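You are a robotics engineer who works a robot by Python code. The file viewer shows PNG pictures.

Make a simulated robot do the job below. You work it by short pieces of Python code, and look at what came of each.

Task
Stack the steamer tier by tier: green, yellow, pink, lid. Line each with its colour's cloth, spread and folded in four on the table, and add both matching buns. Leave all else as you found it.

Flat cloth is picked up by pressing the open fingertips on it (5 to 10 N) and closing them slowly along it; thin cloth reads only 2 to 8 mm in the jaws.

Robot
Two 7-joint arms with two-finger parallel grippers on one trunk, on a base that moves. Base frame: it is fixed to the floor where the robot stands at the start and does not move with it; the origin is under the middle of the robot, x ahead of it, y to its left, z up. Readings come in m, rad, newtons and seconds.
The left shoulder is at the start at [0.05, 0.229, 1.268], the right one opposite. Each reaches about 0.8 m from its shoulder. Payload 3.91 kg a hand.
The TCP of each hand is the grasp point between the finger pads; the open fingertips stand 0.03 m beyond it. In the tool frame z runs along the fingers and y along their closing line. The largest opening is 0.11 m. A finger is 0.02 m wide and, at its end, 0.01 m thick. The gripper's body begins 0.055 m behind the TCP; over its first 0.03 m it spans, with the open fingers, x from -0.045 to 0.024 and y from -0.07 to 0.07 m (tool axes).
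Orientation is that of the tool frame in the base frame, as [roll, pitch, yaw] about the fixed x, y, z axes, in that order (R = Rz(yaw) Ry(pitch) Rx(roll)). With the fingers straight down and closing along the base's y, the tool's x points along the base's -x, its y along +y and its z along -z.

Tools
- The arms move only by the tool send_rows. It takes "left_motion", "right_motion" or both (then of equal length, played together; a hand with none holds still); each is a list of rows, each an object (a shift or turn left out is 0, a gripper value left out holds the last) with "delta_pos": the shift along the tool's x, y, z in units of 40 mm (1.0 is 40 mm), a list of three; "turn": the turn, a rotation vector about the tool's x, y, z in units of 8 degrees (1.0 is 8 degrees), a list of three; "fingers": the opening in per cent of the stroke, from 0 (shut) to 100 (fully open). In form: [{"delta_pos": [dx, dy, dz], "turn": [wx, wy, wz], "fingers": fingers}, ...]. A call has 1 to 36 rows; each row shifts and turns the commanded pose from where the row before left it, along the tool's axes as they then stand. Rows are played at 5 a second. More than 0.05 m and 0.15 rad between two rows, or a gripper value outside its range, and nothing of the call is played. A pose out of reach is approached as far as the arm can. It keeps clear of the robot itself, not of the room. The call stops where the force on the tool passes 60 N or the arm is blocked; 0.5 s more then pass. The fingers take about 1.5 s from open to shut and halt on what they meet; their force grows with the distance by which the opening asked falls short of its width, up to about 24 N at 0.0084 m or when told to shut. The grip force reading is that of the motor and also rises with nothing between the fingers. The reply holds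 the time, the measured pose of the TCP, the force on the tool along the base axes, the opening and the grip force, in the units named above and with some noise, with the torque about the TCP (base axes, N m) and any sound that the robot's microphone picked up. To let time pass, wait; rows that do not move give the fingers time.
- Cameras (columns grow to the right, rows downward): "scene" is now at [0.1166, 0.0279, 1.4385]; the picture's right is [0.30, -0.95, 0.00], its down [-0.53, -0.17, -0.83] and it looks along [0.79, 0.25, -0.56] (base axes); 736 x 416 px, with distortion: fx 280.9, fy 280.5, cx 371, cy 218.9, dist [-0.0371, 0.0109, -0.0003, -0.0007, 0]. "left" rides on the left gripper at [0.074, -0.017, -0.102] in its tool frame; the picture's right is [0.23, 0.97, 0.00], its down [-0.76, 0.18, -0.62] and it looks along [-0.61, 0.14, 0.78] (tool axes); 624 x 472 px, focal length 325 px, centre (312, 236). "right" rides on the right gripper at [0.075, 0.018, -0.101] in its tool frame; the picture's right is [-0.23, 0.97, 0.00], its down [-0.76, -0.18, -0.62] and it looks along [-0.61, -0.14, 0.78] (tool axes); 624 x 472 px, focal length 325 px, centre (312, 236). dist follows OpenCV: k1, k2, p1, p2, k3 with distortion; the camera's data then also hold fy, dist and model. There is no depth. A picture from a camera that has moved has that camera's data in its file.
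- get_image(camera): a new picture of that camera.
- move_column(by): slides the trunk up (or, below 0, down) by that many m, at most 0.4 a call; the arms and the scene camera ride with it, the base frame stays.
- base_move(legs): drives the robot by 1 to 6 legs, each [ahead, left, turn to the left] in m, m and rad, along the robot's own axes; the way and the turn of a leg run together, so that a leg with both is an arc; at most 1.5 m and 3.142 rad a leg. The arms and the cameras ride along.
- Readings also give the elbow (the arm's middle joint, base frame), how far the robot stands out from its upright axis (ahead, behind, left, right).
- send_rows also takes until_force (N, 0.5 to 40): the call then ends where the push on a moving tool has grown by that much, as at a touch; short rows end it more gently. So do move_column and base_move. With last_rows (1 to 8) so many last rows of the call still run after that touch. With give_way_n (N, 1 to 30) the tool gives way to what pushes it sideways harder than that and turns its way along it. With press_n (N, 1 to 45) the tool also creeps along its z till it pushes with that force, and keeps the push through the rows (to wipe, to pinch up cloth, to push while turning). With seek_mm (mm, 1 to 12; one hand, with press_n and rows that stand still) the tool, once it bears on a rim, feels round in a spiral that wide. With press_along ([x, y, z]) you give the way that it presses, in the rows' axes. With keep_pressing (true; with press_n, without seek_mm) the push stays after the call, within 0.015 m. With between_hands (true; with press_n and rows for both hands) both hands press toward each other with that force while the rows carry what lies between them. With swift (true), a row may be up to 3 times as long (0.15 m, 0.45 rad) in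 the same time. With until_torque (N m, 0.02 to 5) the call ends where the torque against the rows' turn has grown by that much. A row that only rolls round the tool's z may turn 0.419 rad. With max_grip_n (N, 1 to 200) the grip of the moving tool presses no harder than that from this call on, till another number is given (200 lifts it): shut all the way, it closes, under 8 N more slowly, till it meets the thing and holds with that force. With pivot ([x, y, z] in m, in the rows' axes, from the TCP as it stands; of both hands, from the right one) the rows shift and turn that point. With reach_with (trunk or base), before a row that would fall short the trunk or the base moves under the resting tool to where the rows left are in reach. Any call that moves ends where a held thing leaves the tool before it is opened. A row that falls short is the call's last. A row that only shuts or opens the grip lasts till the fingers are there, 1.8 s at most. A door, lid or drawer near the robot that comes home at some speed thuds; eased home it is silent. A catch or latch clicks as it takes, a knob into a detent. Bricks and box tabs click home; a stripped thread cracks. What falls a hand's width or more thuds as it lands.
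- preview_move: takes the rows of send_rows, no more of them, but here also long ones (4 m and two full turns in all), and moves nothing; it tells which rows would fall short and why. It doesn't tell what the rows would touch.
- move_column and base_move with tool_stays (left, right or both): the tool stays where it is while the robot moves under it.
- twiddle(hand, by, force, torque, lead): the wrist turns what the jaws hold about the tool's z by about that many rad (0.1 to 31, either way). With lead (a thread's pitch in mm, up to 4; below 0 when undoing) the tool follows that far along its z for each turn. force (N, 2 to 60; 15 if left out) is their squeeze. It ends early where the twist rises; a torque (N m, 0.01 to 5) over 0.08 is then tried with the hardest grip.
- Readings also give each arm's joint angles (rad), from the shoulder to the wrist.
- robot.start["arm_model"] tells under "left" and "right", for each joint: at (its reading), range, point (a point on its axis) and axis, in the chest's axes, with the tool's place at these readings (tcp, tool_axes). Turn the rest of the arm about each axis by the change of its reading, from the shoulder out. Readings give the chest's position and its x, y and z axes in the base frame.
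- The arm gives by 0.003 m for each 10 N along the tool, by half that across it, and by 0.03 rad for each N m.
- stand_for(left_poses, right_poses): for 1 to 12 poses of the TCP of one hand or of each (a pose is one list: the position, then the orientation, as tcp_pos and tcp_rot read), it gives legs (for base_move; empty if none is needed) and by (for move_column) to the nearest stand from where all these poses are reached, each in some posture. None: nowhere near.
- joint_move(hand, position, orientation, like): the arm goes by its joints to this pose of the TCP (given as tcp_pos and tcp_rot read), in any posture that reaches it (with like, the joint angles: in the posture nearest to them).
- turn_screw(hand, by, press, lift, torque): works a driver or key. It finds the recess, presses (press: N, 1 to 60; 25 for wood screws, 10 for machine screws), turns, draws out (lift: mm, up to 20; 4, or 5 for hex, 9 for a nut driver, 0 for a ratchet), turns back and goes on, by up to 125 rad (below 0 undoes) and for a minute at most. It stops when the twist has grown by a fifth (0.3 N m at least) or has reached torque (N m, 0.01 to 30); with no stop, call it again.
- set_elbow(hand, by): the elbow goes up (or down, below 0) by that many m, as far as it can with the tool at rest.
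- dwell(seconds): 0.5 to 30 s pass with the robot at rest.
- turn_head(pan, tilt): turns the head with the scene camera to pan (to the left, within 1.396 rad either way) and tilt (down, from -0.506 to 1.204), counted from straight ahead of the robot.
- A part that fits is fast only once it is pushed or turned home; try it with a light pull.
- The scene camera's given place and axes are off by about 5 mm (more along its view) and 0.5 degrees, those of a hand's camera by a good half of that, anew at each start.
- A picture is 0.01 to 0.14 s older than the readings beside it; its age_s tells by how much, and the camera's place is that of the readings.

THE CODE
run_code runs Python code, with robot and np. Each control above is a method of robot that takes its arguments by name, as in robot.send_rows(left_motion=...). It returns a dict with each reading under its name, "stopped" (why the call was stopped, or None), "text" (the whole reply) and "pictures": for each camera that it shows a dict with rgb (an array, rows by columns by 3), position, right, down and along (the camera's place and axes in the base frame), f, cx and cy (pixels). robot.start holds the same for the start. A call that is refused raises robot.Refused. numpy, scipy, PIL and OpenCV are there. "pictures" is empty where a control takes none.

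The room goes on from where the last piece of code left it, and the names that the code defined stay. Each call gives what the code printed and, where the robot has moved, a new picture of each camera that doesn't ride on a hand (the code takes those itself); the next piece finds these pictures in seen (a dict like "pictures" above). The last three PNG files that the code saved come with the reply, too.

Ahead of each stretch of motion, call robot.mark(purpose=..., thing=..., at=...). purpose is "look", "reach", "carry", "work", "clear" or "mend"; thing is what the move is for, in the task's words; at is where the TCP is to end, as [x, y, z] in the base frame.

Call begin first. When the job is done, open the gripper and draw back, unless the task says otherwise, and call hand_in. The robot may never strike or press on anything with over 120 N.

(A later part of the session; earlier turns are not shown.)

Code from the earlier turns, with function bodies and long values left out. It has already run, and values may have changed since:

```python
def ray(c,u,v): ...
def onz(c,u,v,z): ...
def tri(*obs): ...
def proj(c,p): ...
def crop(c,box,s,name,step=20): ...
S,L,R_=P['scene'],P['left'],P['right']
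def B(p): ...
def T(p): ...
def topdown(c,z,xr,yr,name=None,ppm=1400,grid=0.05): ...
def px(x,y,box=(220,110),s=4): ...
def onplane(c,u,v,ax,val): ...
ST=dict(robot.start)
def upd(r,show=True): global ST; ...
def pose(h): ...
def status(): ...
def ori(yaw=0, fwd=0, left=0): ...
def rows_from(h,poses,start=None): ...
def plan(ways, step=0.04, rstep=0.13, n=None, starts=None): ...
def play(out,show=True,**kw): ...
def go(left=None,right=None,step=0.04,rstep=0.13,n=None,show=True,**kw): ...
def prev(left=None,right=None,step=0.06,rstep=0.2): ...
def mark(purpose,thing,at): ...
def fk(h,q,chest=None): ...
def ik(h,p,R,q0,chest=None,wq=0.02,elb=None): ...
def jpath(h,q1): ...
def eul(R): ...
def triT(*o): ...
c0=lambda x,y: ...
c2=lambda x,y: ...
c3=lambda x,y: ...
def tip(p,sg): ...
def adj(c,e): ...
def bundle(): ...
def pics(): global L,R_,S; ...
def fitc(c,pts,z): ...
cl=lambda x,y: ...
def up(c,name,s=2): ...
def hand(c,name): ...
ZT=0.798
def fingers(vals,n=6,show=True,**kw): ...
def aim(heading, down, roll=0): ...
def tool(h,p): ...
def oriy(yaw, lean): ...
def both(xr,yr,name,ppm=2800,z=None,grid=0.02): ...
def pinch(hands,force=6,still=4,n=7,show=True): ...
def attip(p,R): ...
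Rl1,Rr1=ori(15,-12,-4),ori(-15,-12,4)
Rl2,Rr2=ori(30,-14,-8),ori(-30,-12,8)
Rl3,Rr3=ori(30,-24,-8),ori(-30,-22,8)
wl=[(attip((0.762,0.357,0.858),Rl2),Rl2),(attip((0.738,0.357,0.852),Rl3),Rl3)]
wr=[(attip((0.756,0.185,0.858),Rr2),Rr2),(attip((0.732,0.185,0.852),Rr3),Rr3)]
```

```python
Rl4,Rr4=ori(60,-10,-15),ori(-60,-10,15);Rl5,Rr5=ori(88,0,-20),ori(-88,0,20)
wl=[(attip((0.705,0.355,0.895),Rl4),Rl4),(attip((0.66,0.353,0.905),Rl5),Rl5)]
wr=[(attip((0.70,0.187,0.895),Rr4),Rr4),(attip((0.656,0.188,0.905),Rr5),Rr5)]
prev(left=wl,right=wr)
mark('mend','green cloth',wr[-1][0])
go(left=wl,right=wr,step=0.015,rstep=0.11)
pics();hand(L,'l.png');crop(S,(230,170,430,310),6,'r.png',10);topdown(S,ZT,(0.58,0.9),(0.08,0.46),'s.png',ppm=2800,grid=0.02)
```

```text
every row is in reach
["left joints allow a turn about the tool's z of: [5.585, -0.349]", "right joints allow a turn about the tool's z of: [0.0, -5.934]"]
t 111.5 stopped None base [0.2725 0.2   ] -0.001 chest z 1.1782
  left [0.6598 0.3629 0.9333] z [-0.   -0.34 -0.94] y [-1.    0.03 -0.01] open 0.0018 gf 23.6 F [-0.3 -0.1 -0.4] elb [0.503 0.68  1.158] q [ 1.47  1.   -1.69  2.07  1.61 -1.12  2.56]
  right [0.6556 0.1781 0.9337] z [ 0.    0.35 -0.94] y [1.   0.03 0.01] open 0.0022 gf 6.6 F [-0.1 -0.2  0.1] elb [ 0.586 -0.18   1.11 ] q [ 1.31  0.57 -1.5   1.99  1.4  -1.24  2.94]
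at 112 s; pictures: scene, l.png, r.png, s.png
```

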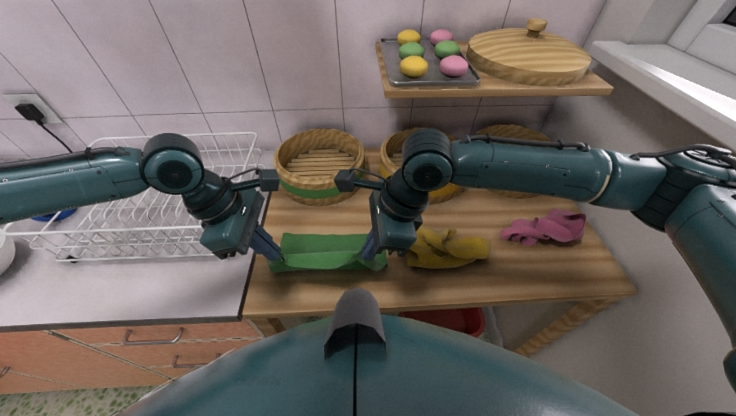

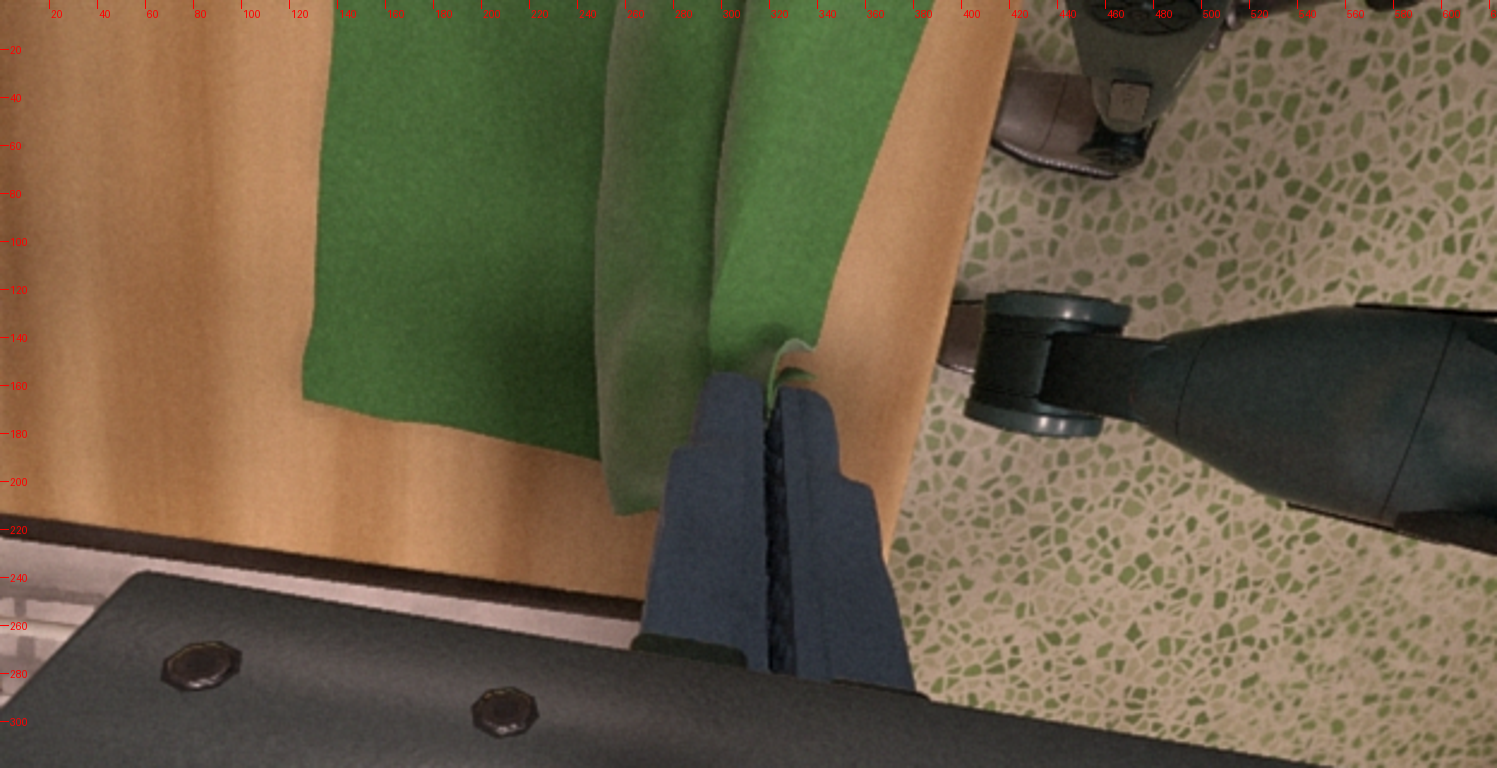

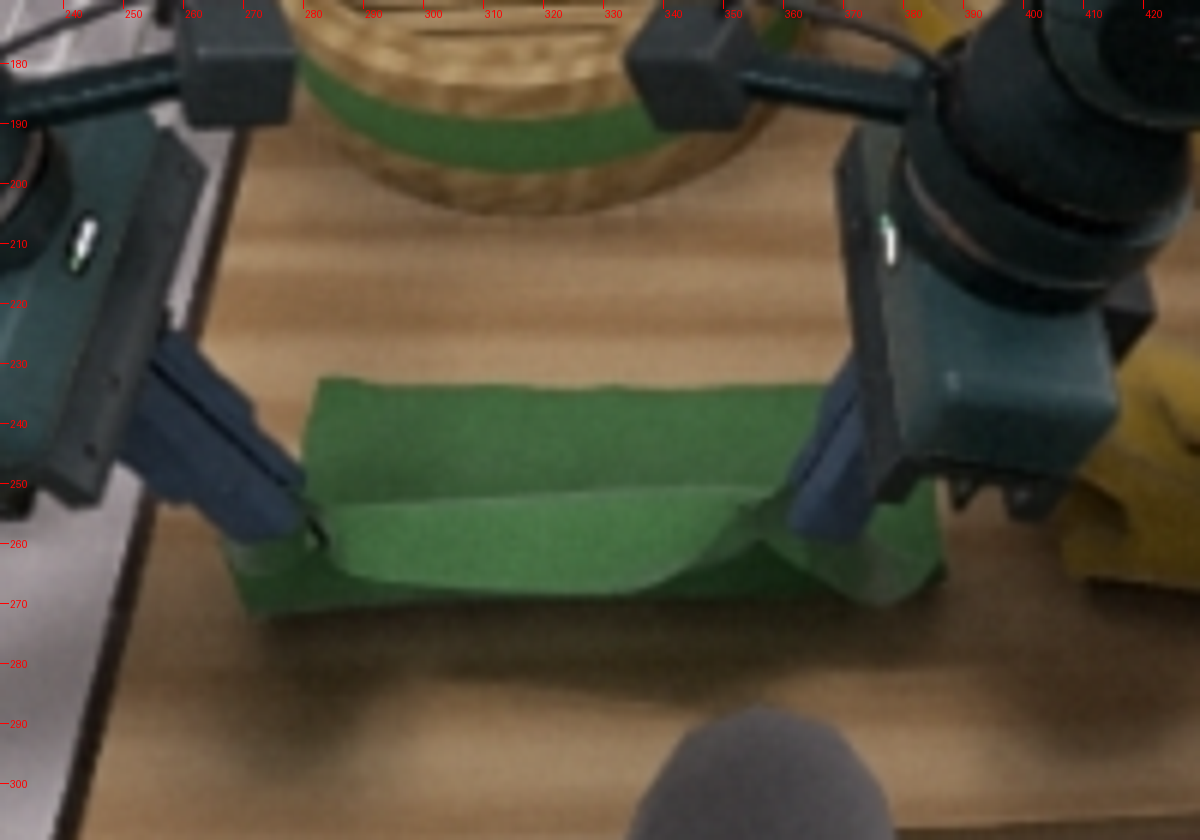

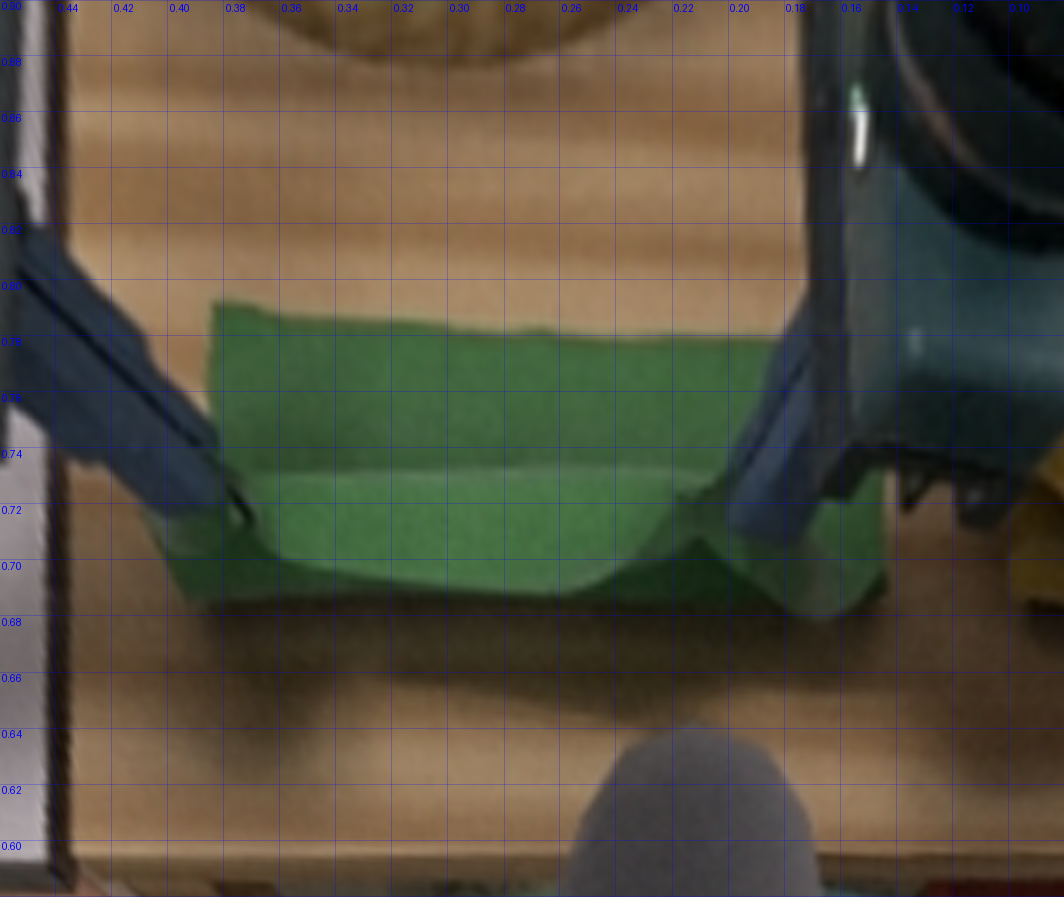

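```python
Rl5,Rr5=ori(78,0,-20),ori(-75,0,20)
wl=[(attip((0.603,0.362,0.895),Rl5),Rl5)]
wr=[(attip((0.597,0.18,0.895),Rr5),Rr5)]
prev(left=wl,right=wr)
mark('mend','green cloth',wr[-1][0])
go(left=wl,right=wr,step=0.015,rstep=0.11,show=False)
pl,pr=pose('left')[0],pose('right')[0]
go(left=[(pl+[0,0.013,0],None)],right=[(pr-[0,0.013,0],None)],step=0.002,until_force=1.5)
pics();hand(L,'l.png');crop(S,(230,170,430,310),6,'r.png',10);topdown(S,ZT,(0.58,0.9),(0.08,0.46),'s.png',ppm=2800,grid=0.02)
```

```text
every row is in reach
["left joints allow a turn about the tool's z of: [5.411, -0.524]", "right joints allow a turn about the tool's z of: [0.175, -5.934]"]
["left joints allow a turn about the tool's z of: [5.411, -0.524]", "right joints allow a turn about the tool's z of: [0.175, -5.934]", "stopped in row 4 (right hand): the force on the tool changed by as much as was asked; the commanded pose now lies on the row's line, as far along as the tool got"]
t 114.7 stopped stopped in row 4 (right hand): the force on the tool changed by as much as was asked; the commanded pose now lies on the row's line, as far along as the tool got base [0.2725 0.2001] -0.001 chest z 1.1779
  left [0.6033 0.3746 0.9223] z [ 0.01 -0.35 -0.94] y [-0.98  0.19 -0.08] open 0.0018 gf 23.4 F [-0.7 -1.3 -0.3] elb [0.466 0.703 1.154] q [ 1.42  1.14 -1.71  2.28  1.5  -1.08  2.47]
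  right [0.5969 0.1673 0.9226] z [-0.    0.34 -0.94] y [0.96 0.25 0.09] open 0.0021 gf 6.5 F [ 0.1  1.2 -0.2] elb [ 0.574 -0.197  1.107] q [ 1.3   0.64 -1.57  2.2   1.3  -1.23  2.87]
at 115 s; pictures: scene, l.png, r.png, s.png
```

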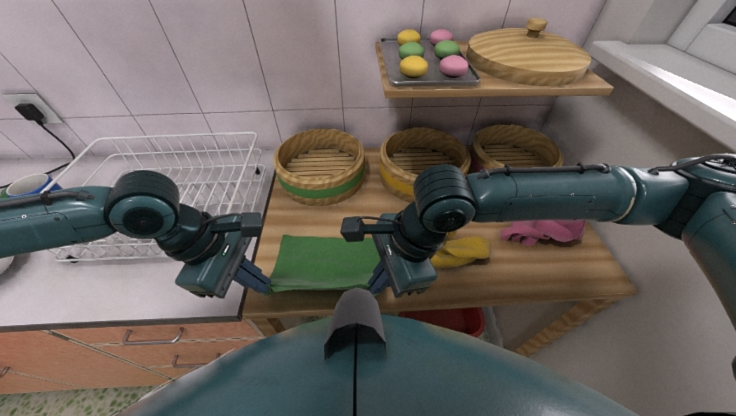

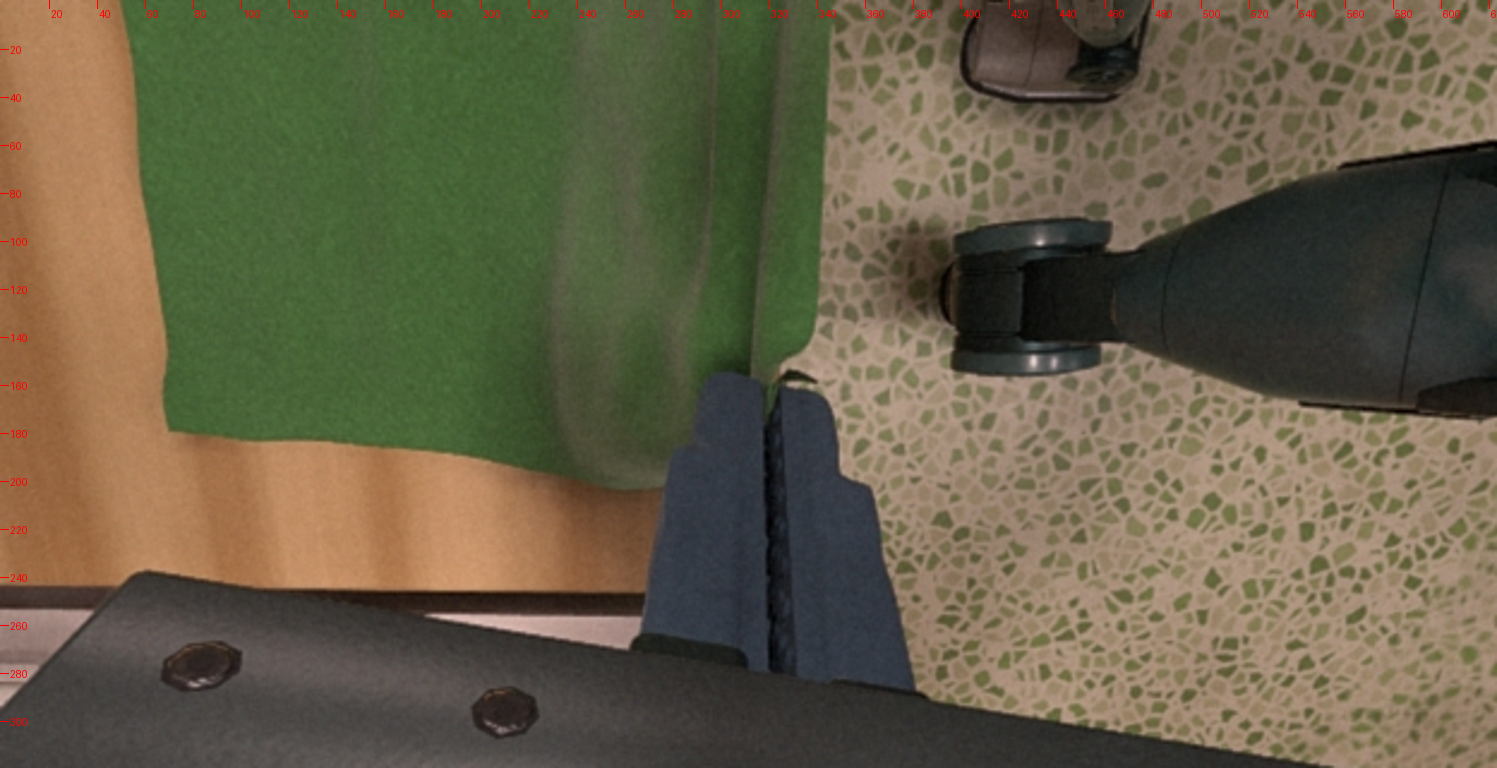

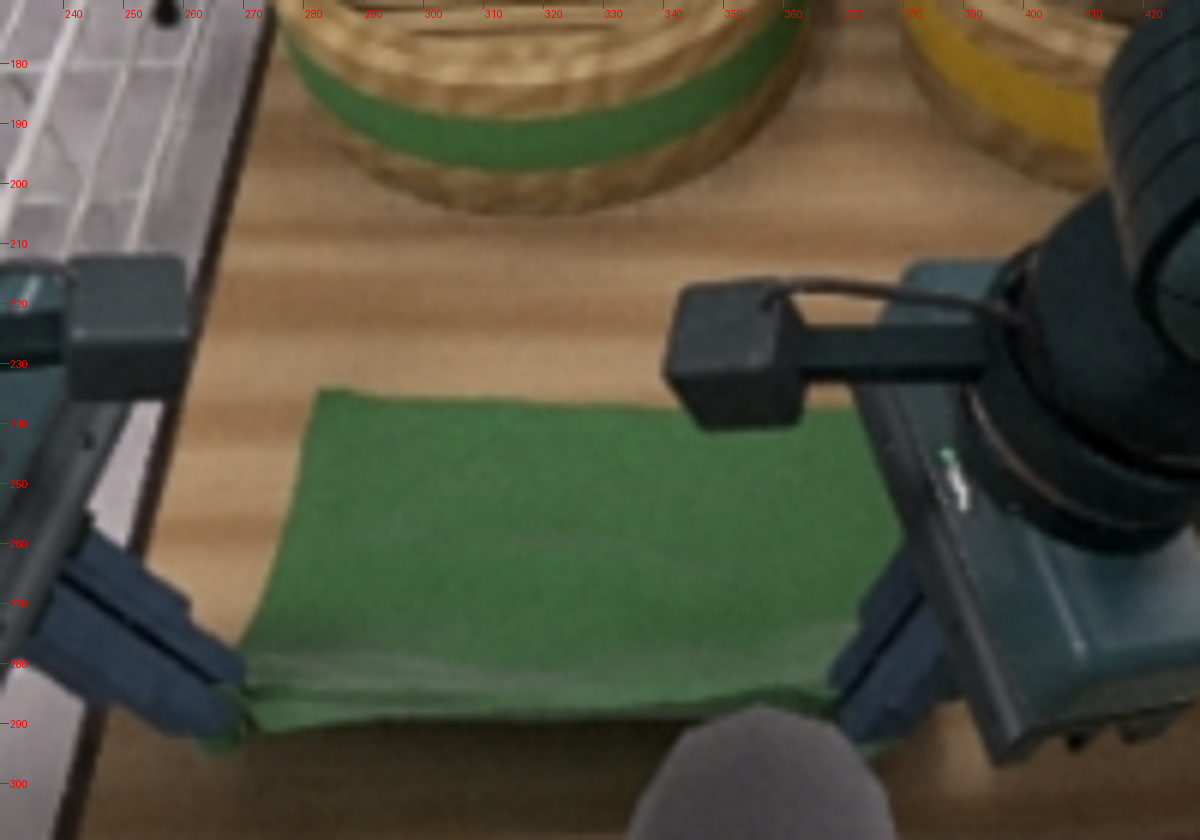

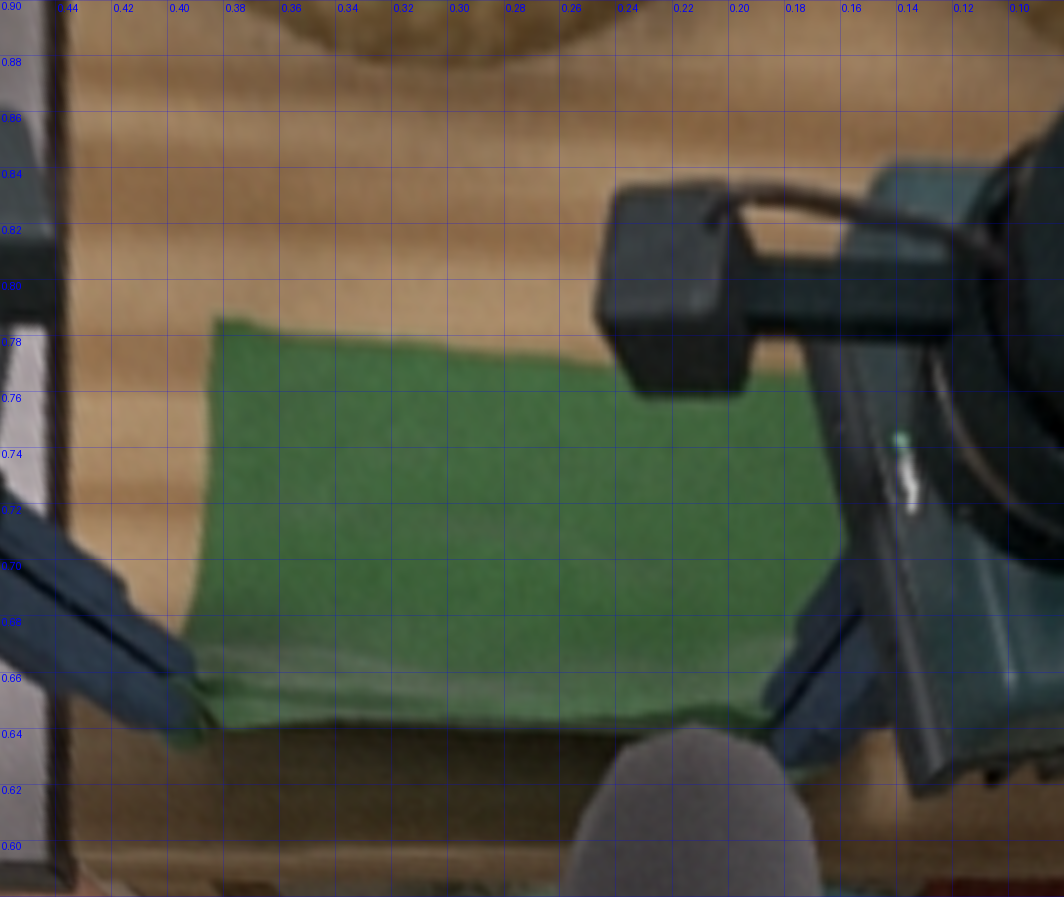

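```python
def tips(h):
    p,R=pose(h);return p+0.03*R[:,2]
print(tips('left'),tips('right'))
arc=[(0.64,0.885,-5),(0.69,0.875,-12),(0.728,0.852,-20),(0.748,0.829,-22)]
wl=[(attip((x+0.008,0.361,z),ori(78,f,-20)),ori(78,f,-20)) for x,z,f in arc]
wr=[(attip((x-0.007,0.178,z),ori(-75,f,20)),ori(-75,f,20)) for x,z,f in arc]
prev(left=wl,right=wr)
mark('work','green cloth',wr[-1][0])
go(left=wl,right=wr,step=0.013,rstep=0.08)
pics();hand(L,'l.png');crop(S,(230,170,430,310),6,'r.png',10);topdown(S,ZT,(0.58,0.9),(0.08,0.46),'s.png',ppm=2800,grid=0.02)
```

```text
[0.6034 0.3643 0.8941] [0.5969 0.1774 0.8944]
every row is in reach
["left joints allow a turn about the tool's z of: [4.887, -1.222]", "right joints allow a turn about the tool's z of: [0.873, -5.061]"]
t 118.5 stopped None base [0.2725 0.2   ] -0.001 chest z 1.178
  left [0.7668 0.3702 0.8554] z [-0.36 -0.33 -0.87] y [-0.92  0.26  0.29] open 0.0018 gf 23.5 F [-0.5 -0.3 -0.4] elb [0.586 0.576 1.108] q [ 1.32  0.56 -1.66  1.12  1.97 -1.44  1.84]
  right [0.7519 0.1669 0.8549] z [-0.36  0.34 -0.87] y [ 0.92  0.3  -0.26] open 0.0021 gf 6.6 F [-0.2 -0.3 -0.1] elb [ 0.608 -0.102  1.077] q [ 1.23  0.3  -1.5   1.12  1.81 -1.42  2.06]
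at 119 s; pictures: scene, l.png, r.png, s.png
```

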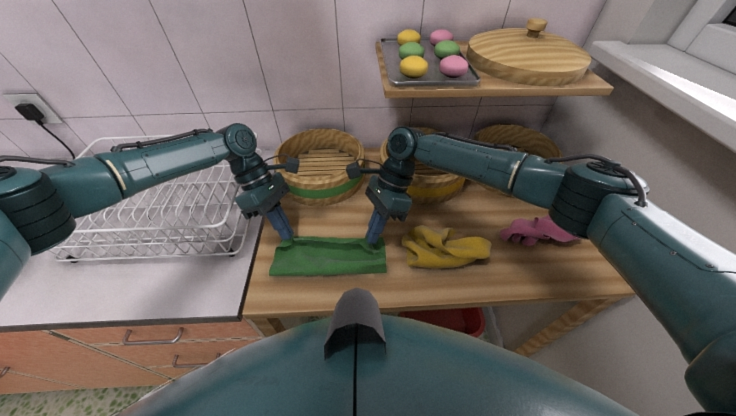

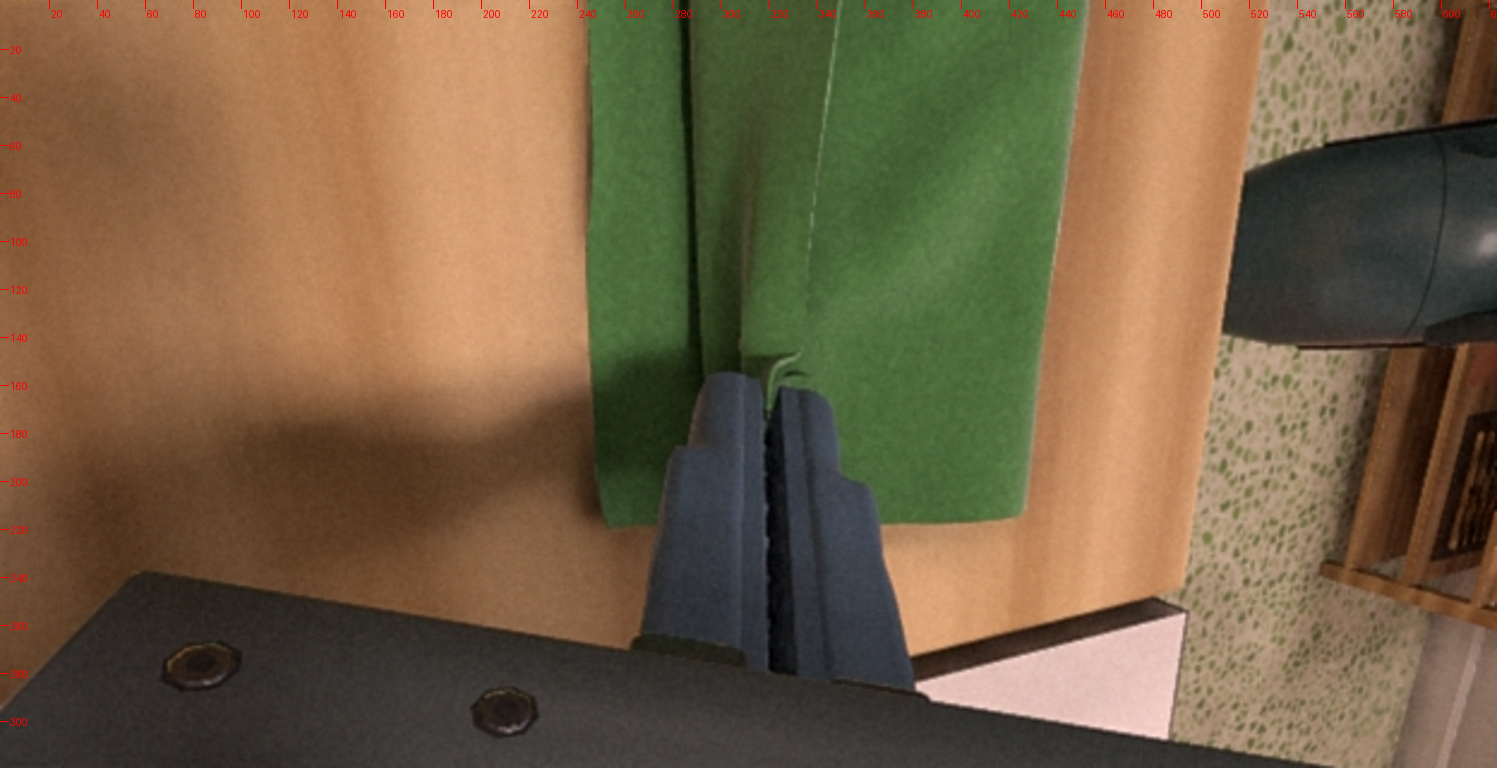

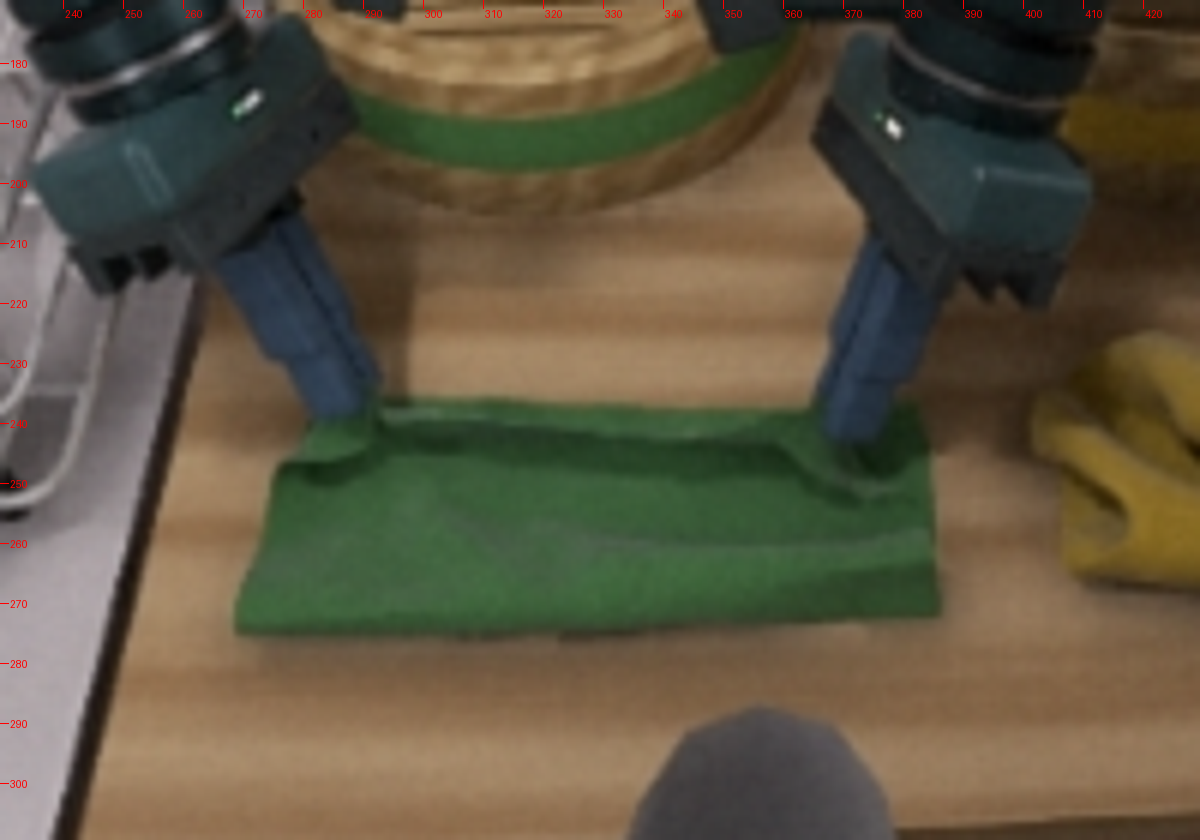

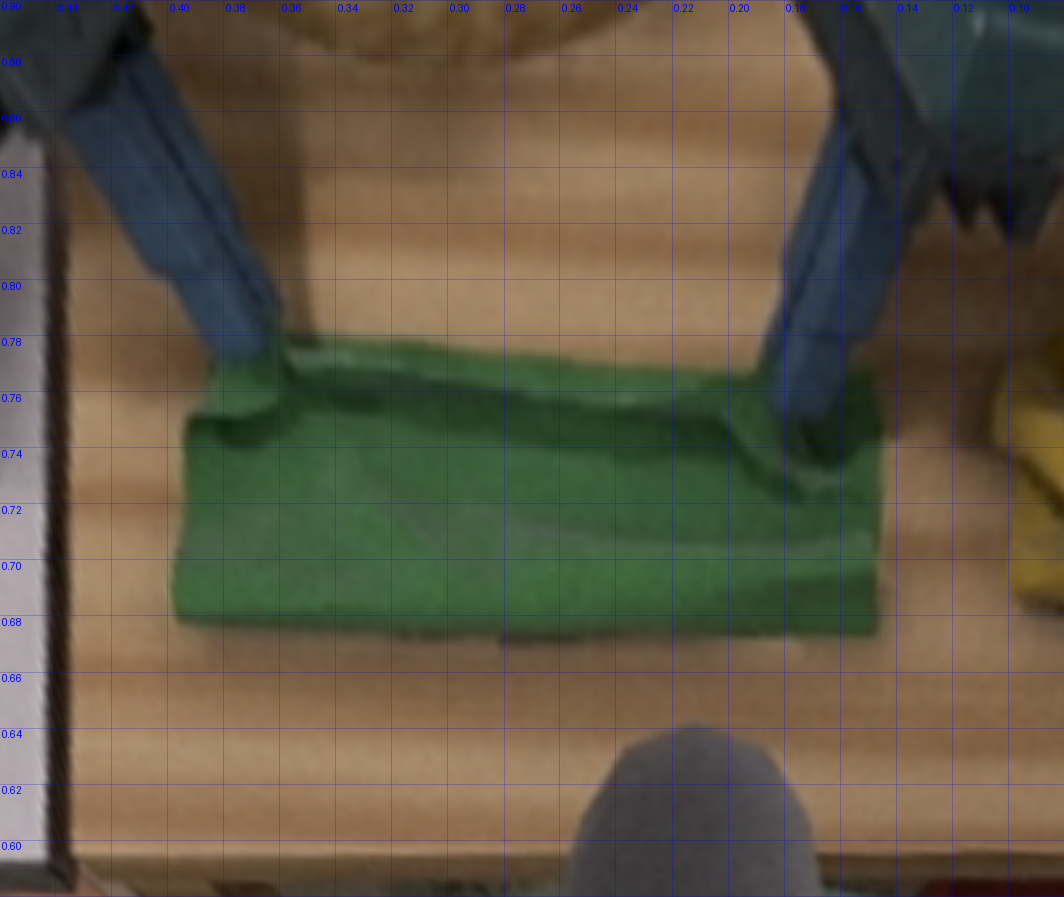

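```python
mark('clear','green cloth',[0.75,0.14,0.94])
r=upd(robot.send_rows(left_motion=[{'fingers':25}],right_motion=[{'fingers':25}]),False)
go(left=[((0.78,0.378,0.89),None,0.04),((0.74,0.385,0.95),ori(10,0,0),0.06)],right=[((0.765,0.155,0.89),None,0.04),((0.72,0.14,0.94),ori(-10,0,0),0.06)],step=0.025)
pics();hand(L,'l.png');hand(R_,'r.png');topdown(S,ZT,(0.58,0.9),(0.08,0.46),'s.png',ppm=2800,grid=0.02)
```

```text
["left joints allow a turn about the tool's z of: [4.014, -1.745]", "right joints allow a turn about the tool's z of: [1.571, -4.363]"]
t 122.5 stopped None base [0.2725 0.2   ] -0.001 chest z 1.1777
  left [0.7406 0.3855 0.95  ] z [ 0. -0. -1.] y [-0.17  0.98 -0.  ] open 0.0602 gf 0.2 F [ 0.2 -0.  -0.1] elb [0.563 0.625 1.178] q [ 1.58  0.75 -1.7   1.75  1.56 -1.44  1.17]
  right [0.7201 0.1408 0.9401] z [ 0.   -0.01 -1.  ] y [ 0.17  0.99 -0.01] open 0.06 gf 0.0 F [ 0.2 -0.  -0.4] elb [ 0.612 -0.138  1.149] q [ 1.47  0.42 -1.6   1.69  1.47 -1.52  1.44]
at 122 s; pictures: scene, l.png, r.png, s.png
```

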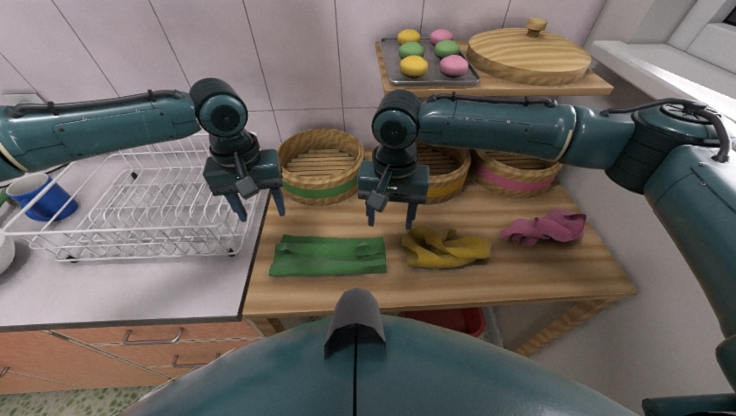

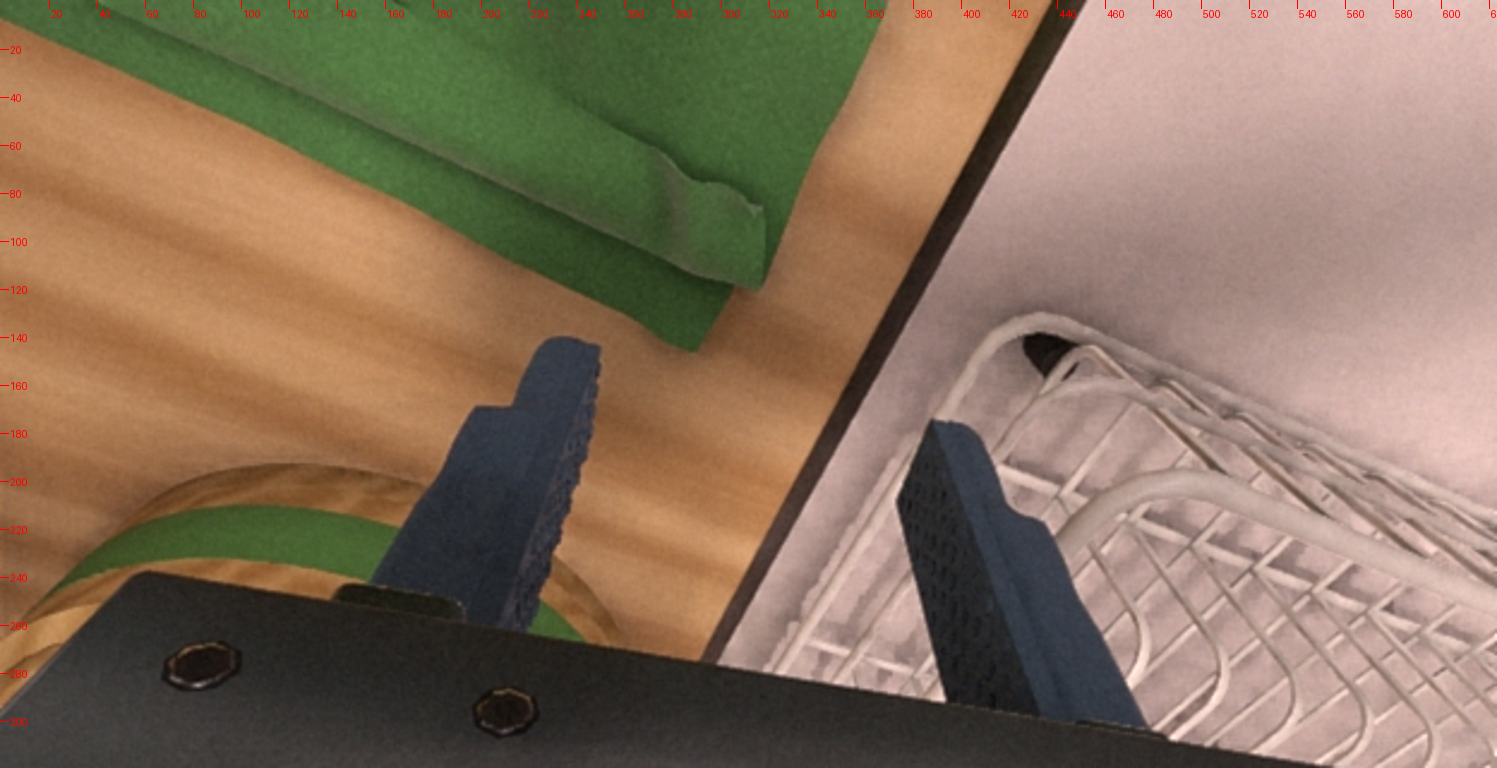

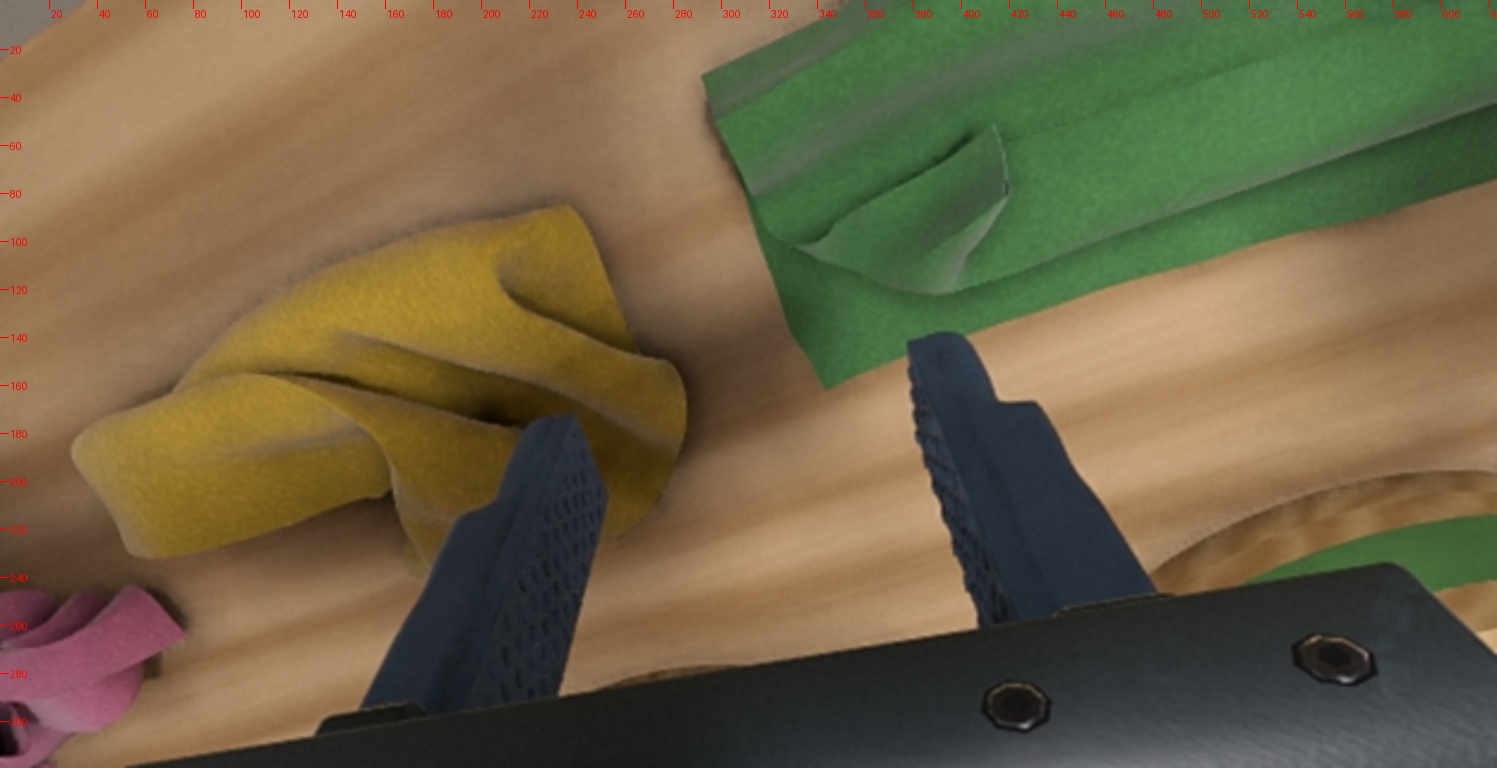

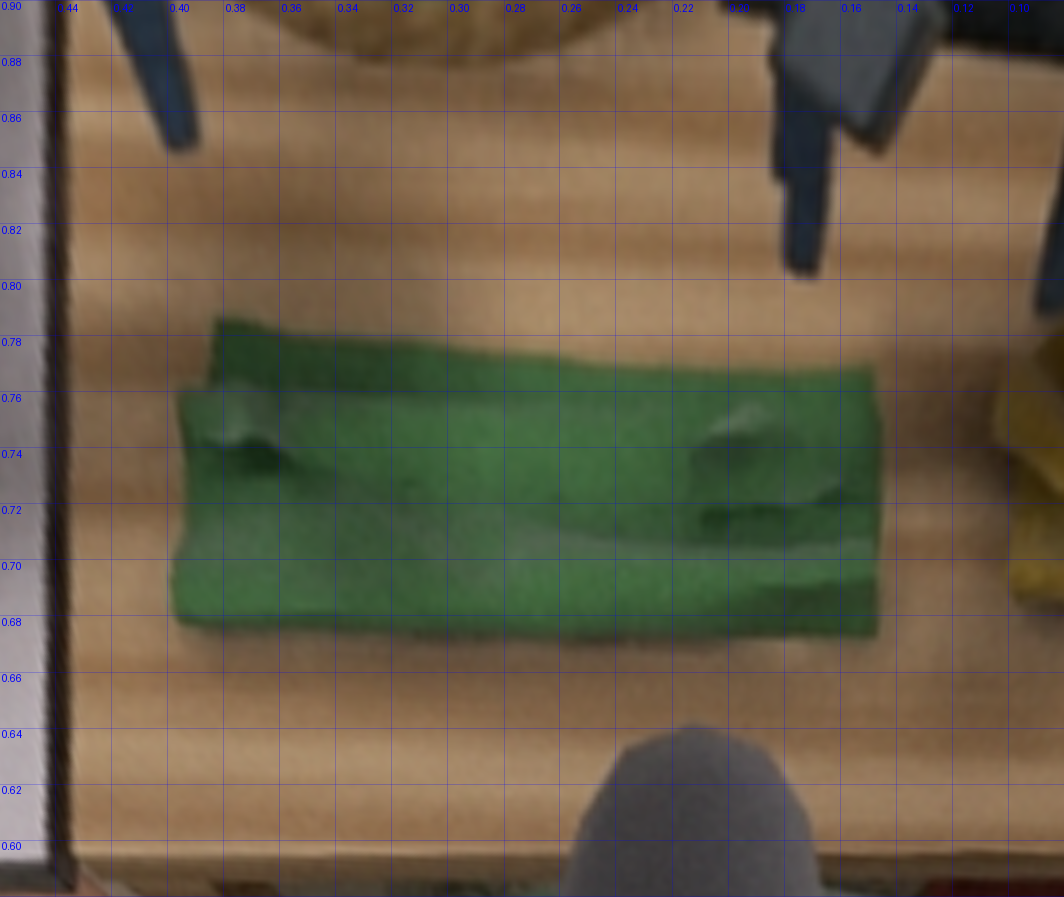

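```python
crop(S,(260,225,400,285),10,'s.png',10);crop(L,(220,40,380,160),8,'l.png',10);crop(R_,(280,20,470,170),7,'r.png',10)
for z in (0.805,0.815,0.825):
    print(z,'L',[T(onz(L,*p,z)).round(3) for p in [(317,85),(300,75),(287,74),(271,60),(316,120)]],'R',[T(onz(R_,*p,z)).round(3) for p in [(414,52),(419,80),(390,122),(333,102)]])
    print('   S',[proj(S,onz(L,*p,z))[0].round(1) for p in [(317,85),(271,60)]],[proj(S,onz(R_,*p,z))[0].round(1) for p in [(414,52),(419,80)]])
```

```text
0.805 L [array([0.727, 0.383, 0.805]), array([0.726, 0.369, 0.805]), array([0.729, 0.361, 0.805]), array([0.725, 0.348, 0.805]), array([0.75 , 0.392, 0.805])] R [array([0.714, 0.216, 0.805]), array([0.732, 0.216, 0.805]), array([0.752, 0.191, 0.805]), array([0.723, 0.158, 0.805])]
   S [array([278. , 253.8]), array([293.9, 254. ])] [array([353.3, 255.7]), array([353.4, 249. ])]
0.815 L [array([0.725, 0.382, 0.815]), array([0.723, 0.369, 0.815]), array([0.726, 0.361, 0.815]), array([0.723, 0.348, 0.815]), array([0.747, 0.391, 0.815])] R [array([0.711, 0.215, 0.815]), array([0.728, 0.214, 0.815]), array([0.747, 0.19 , 0.815]), array([0.72 , 0.158, 0.815])]
   S [array([277.2, 252. ]), array([292.7, 252.3])] [array([354. , 254.2]), array([354. , 247.6])]
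0.825 L [array([0.723, 0.381, 0.825]), array([0.721, 0.368, 0.825]), array([0.724, 0.36 , 0.825]), array([0.72 , 0.348, 0.825]), array([0.744, 0.389, 0.825])] R [array([0.709, 0.213, 0.825]), array([0.725, 0.212, 0.825]), array([0.743, 0.19 , 0.825]), array([0.717, 0.159, 0.825])]
   S [array([276.4, 250.3]), array([291.5, 250.5])] [array([354.7, 252.6]), array([354.7, 246.3])]
at 122 s; pictures: s.png, l.png, r.png
```

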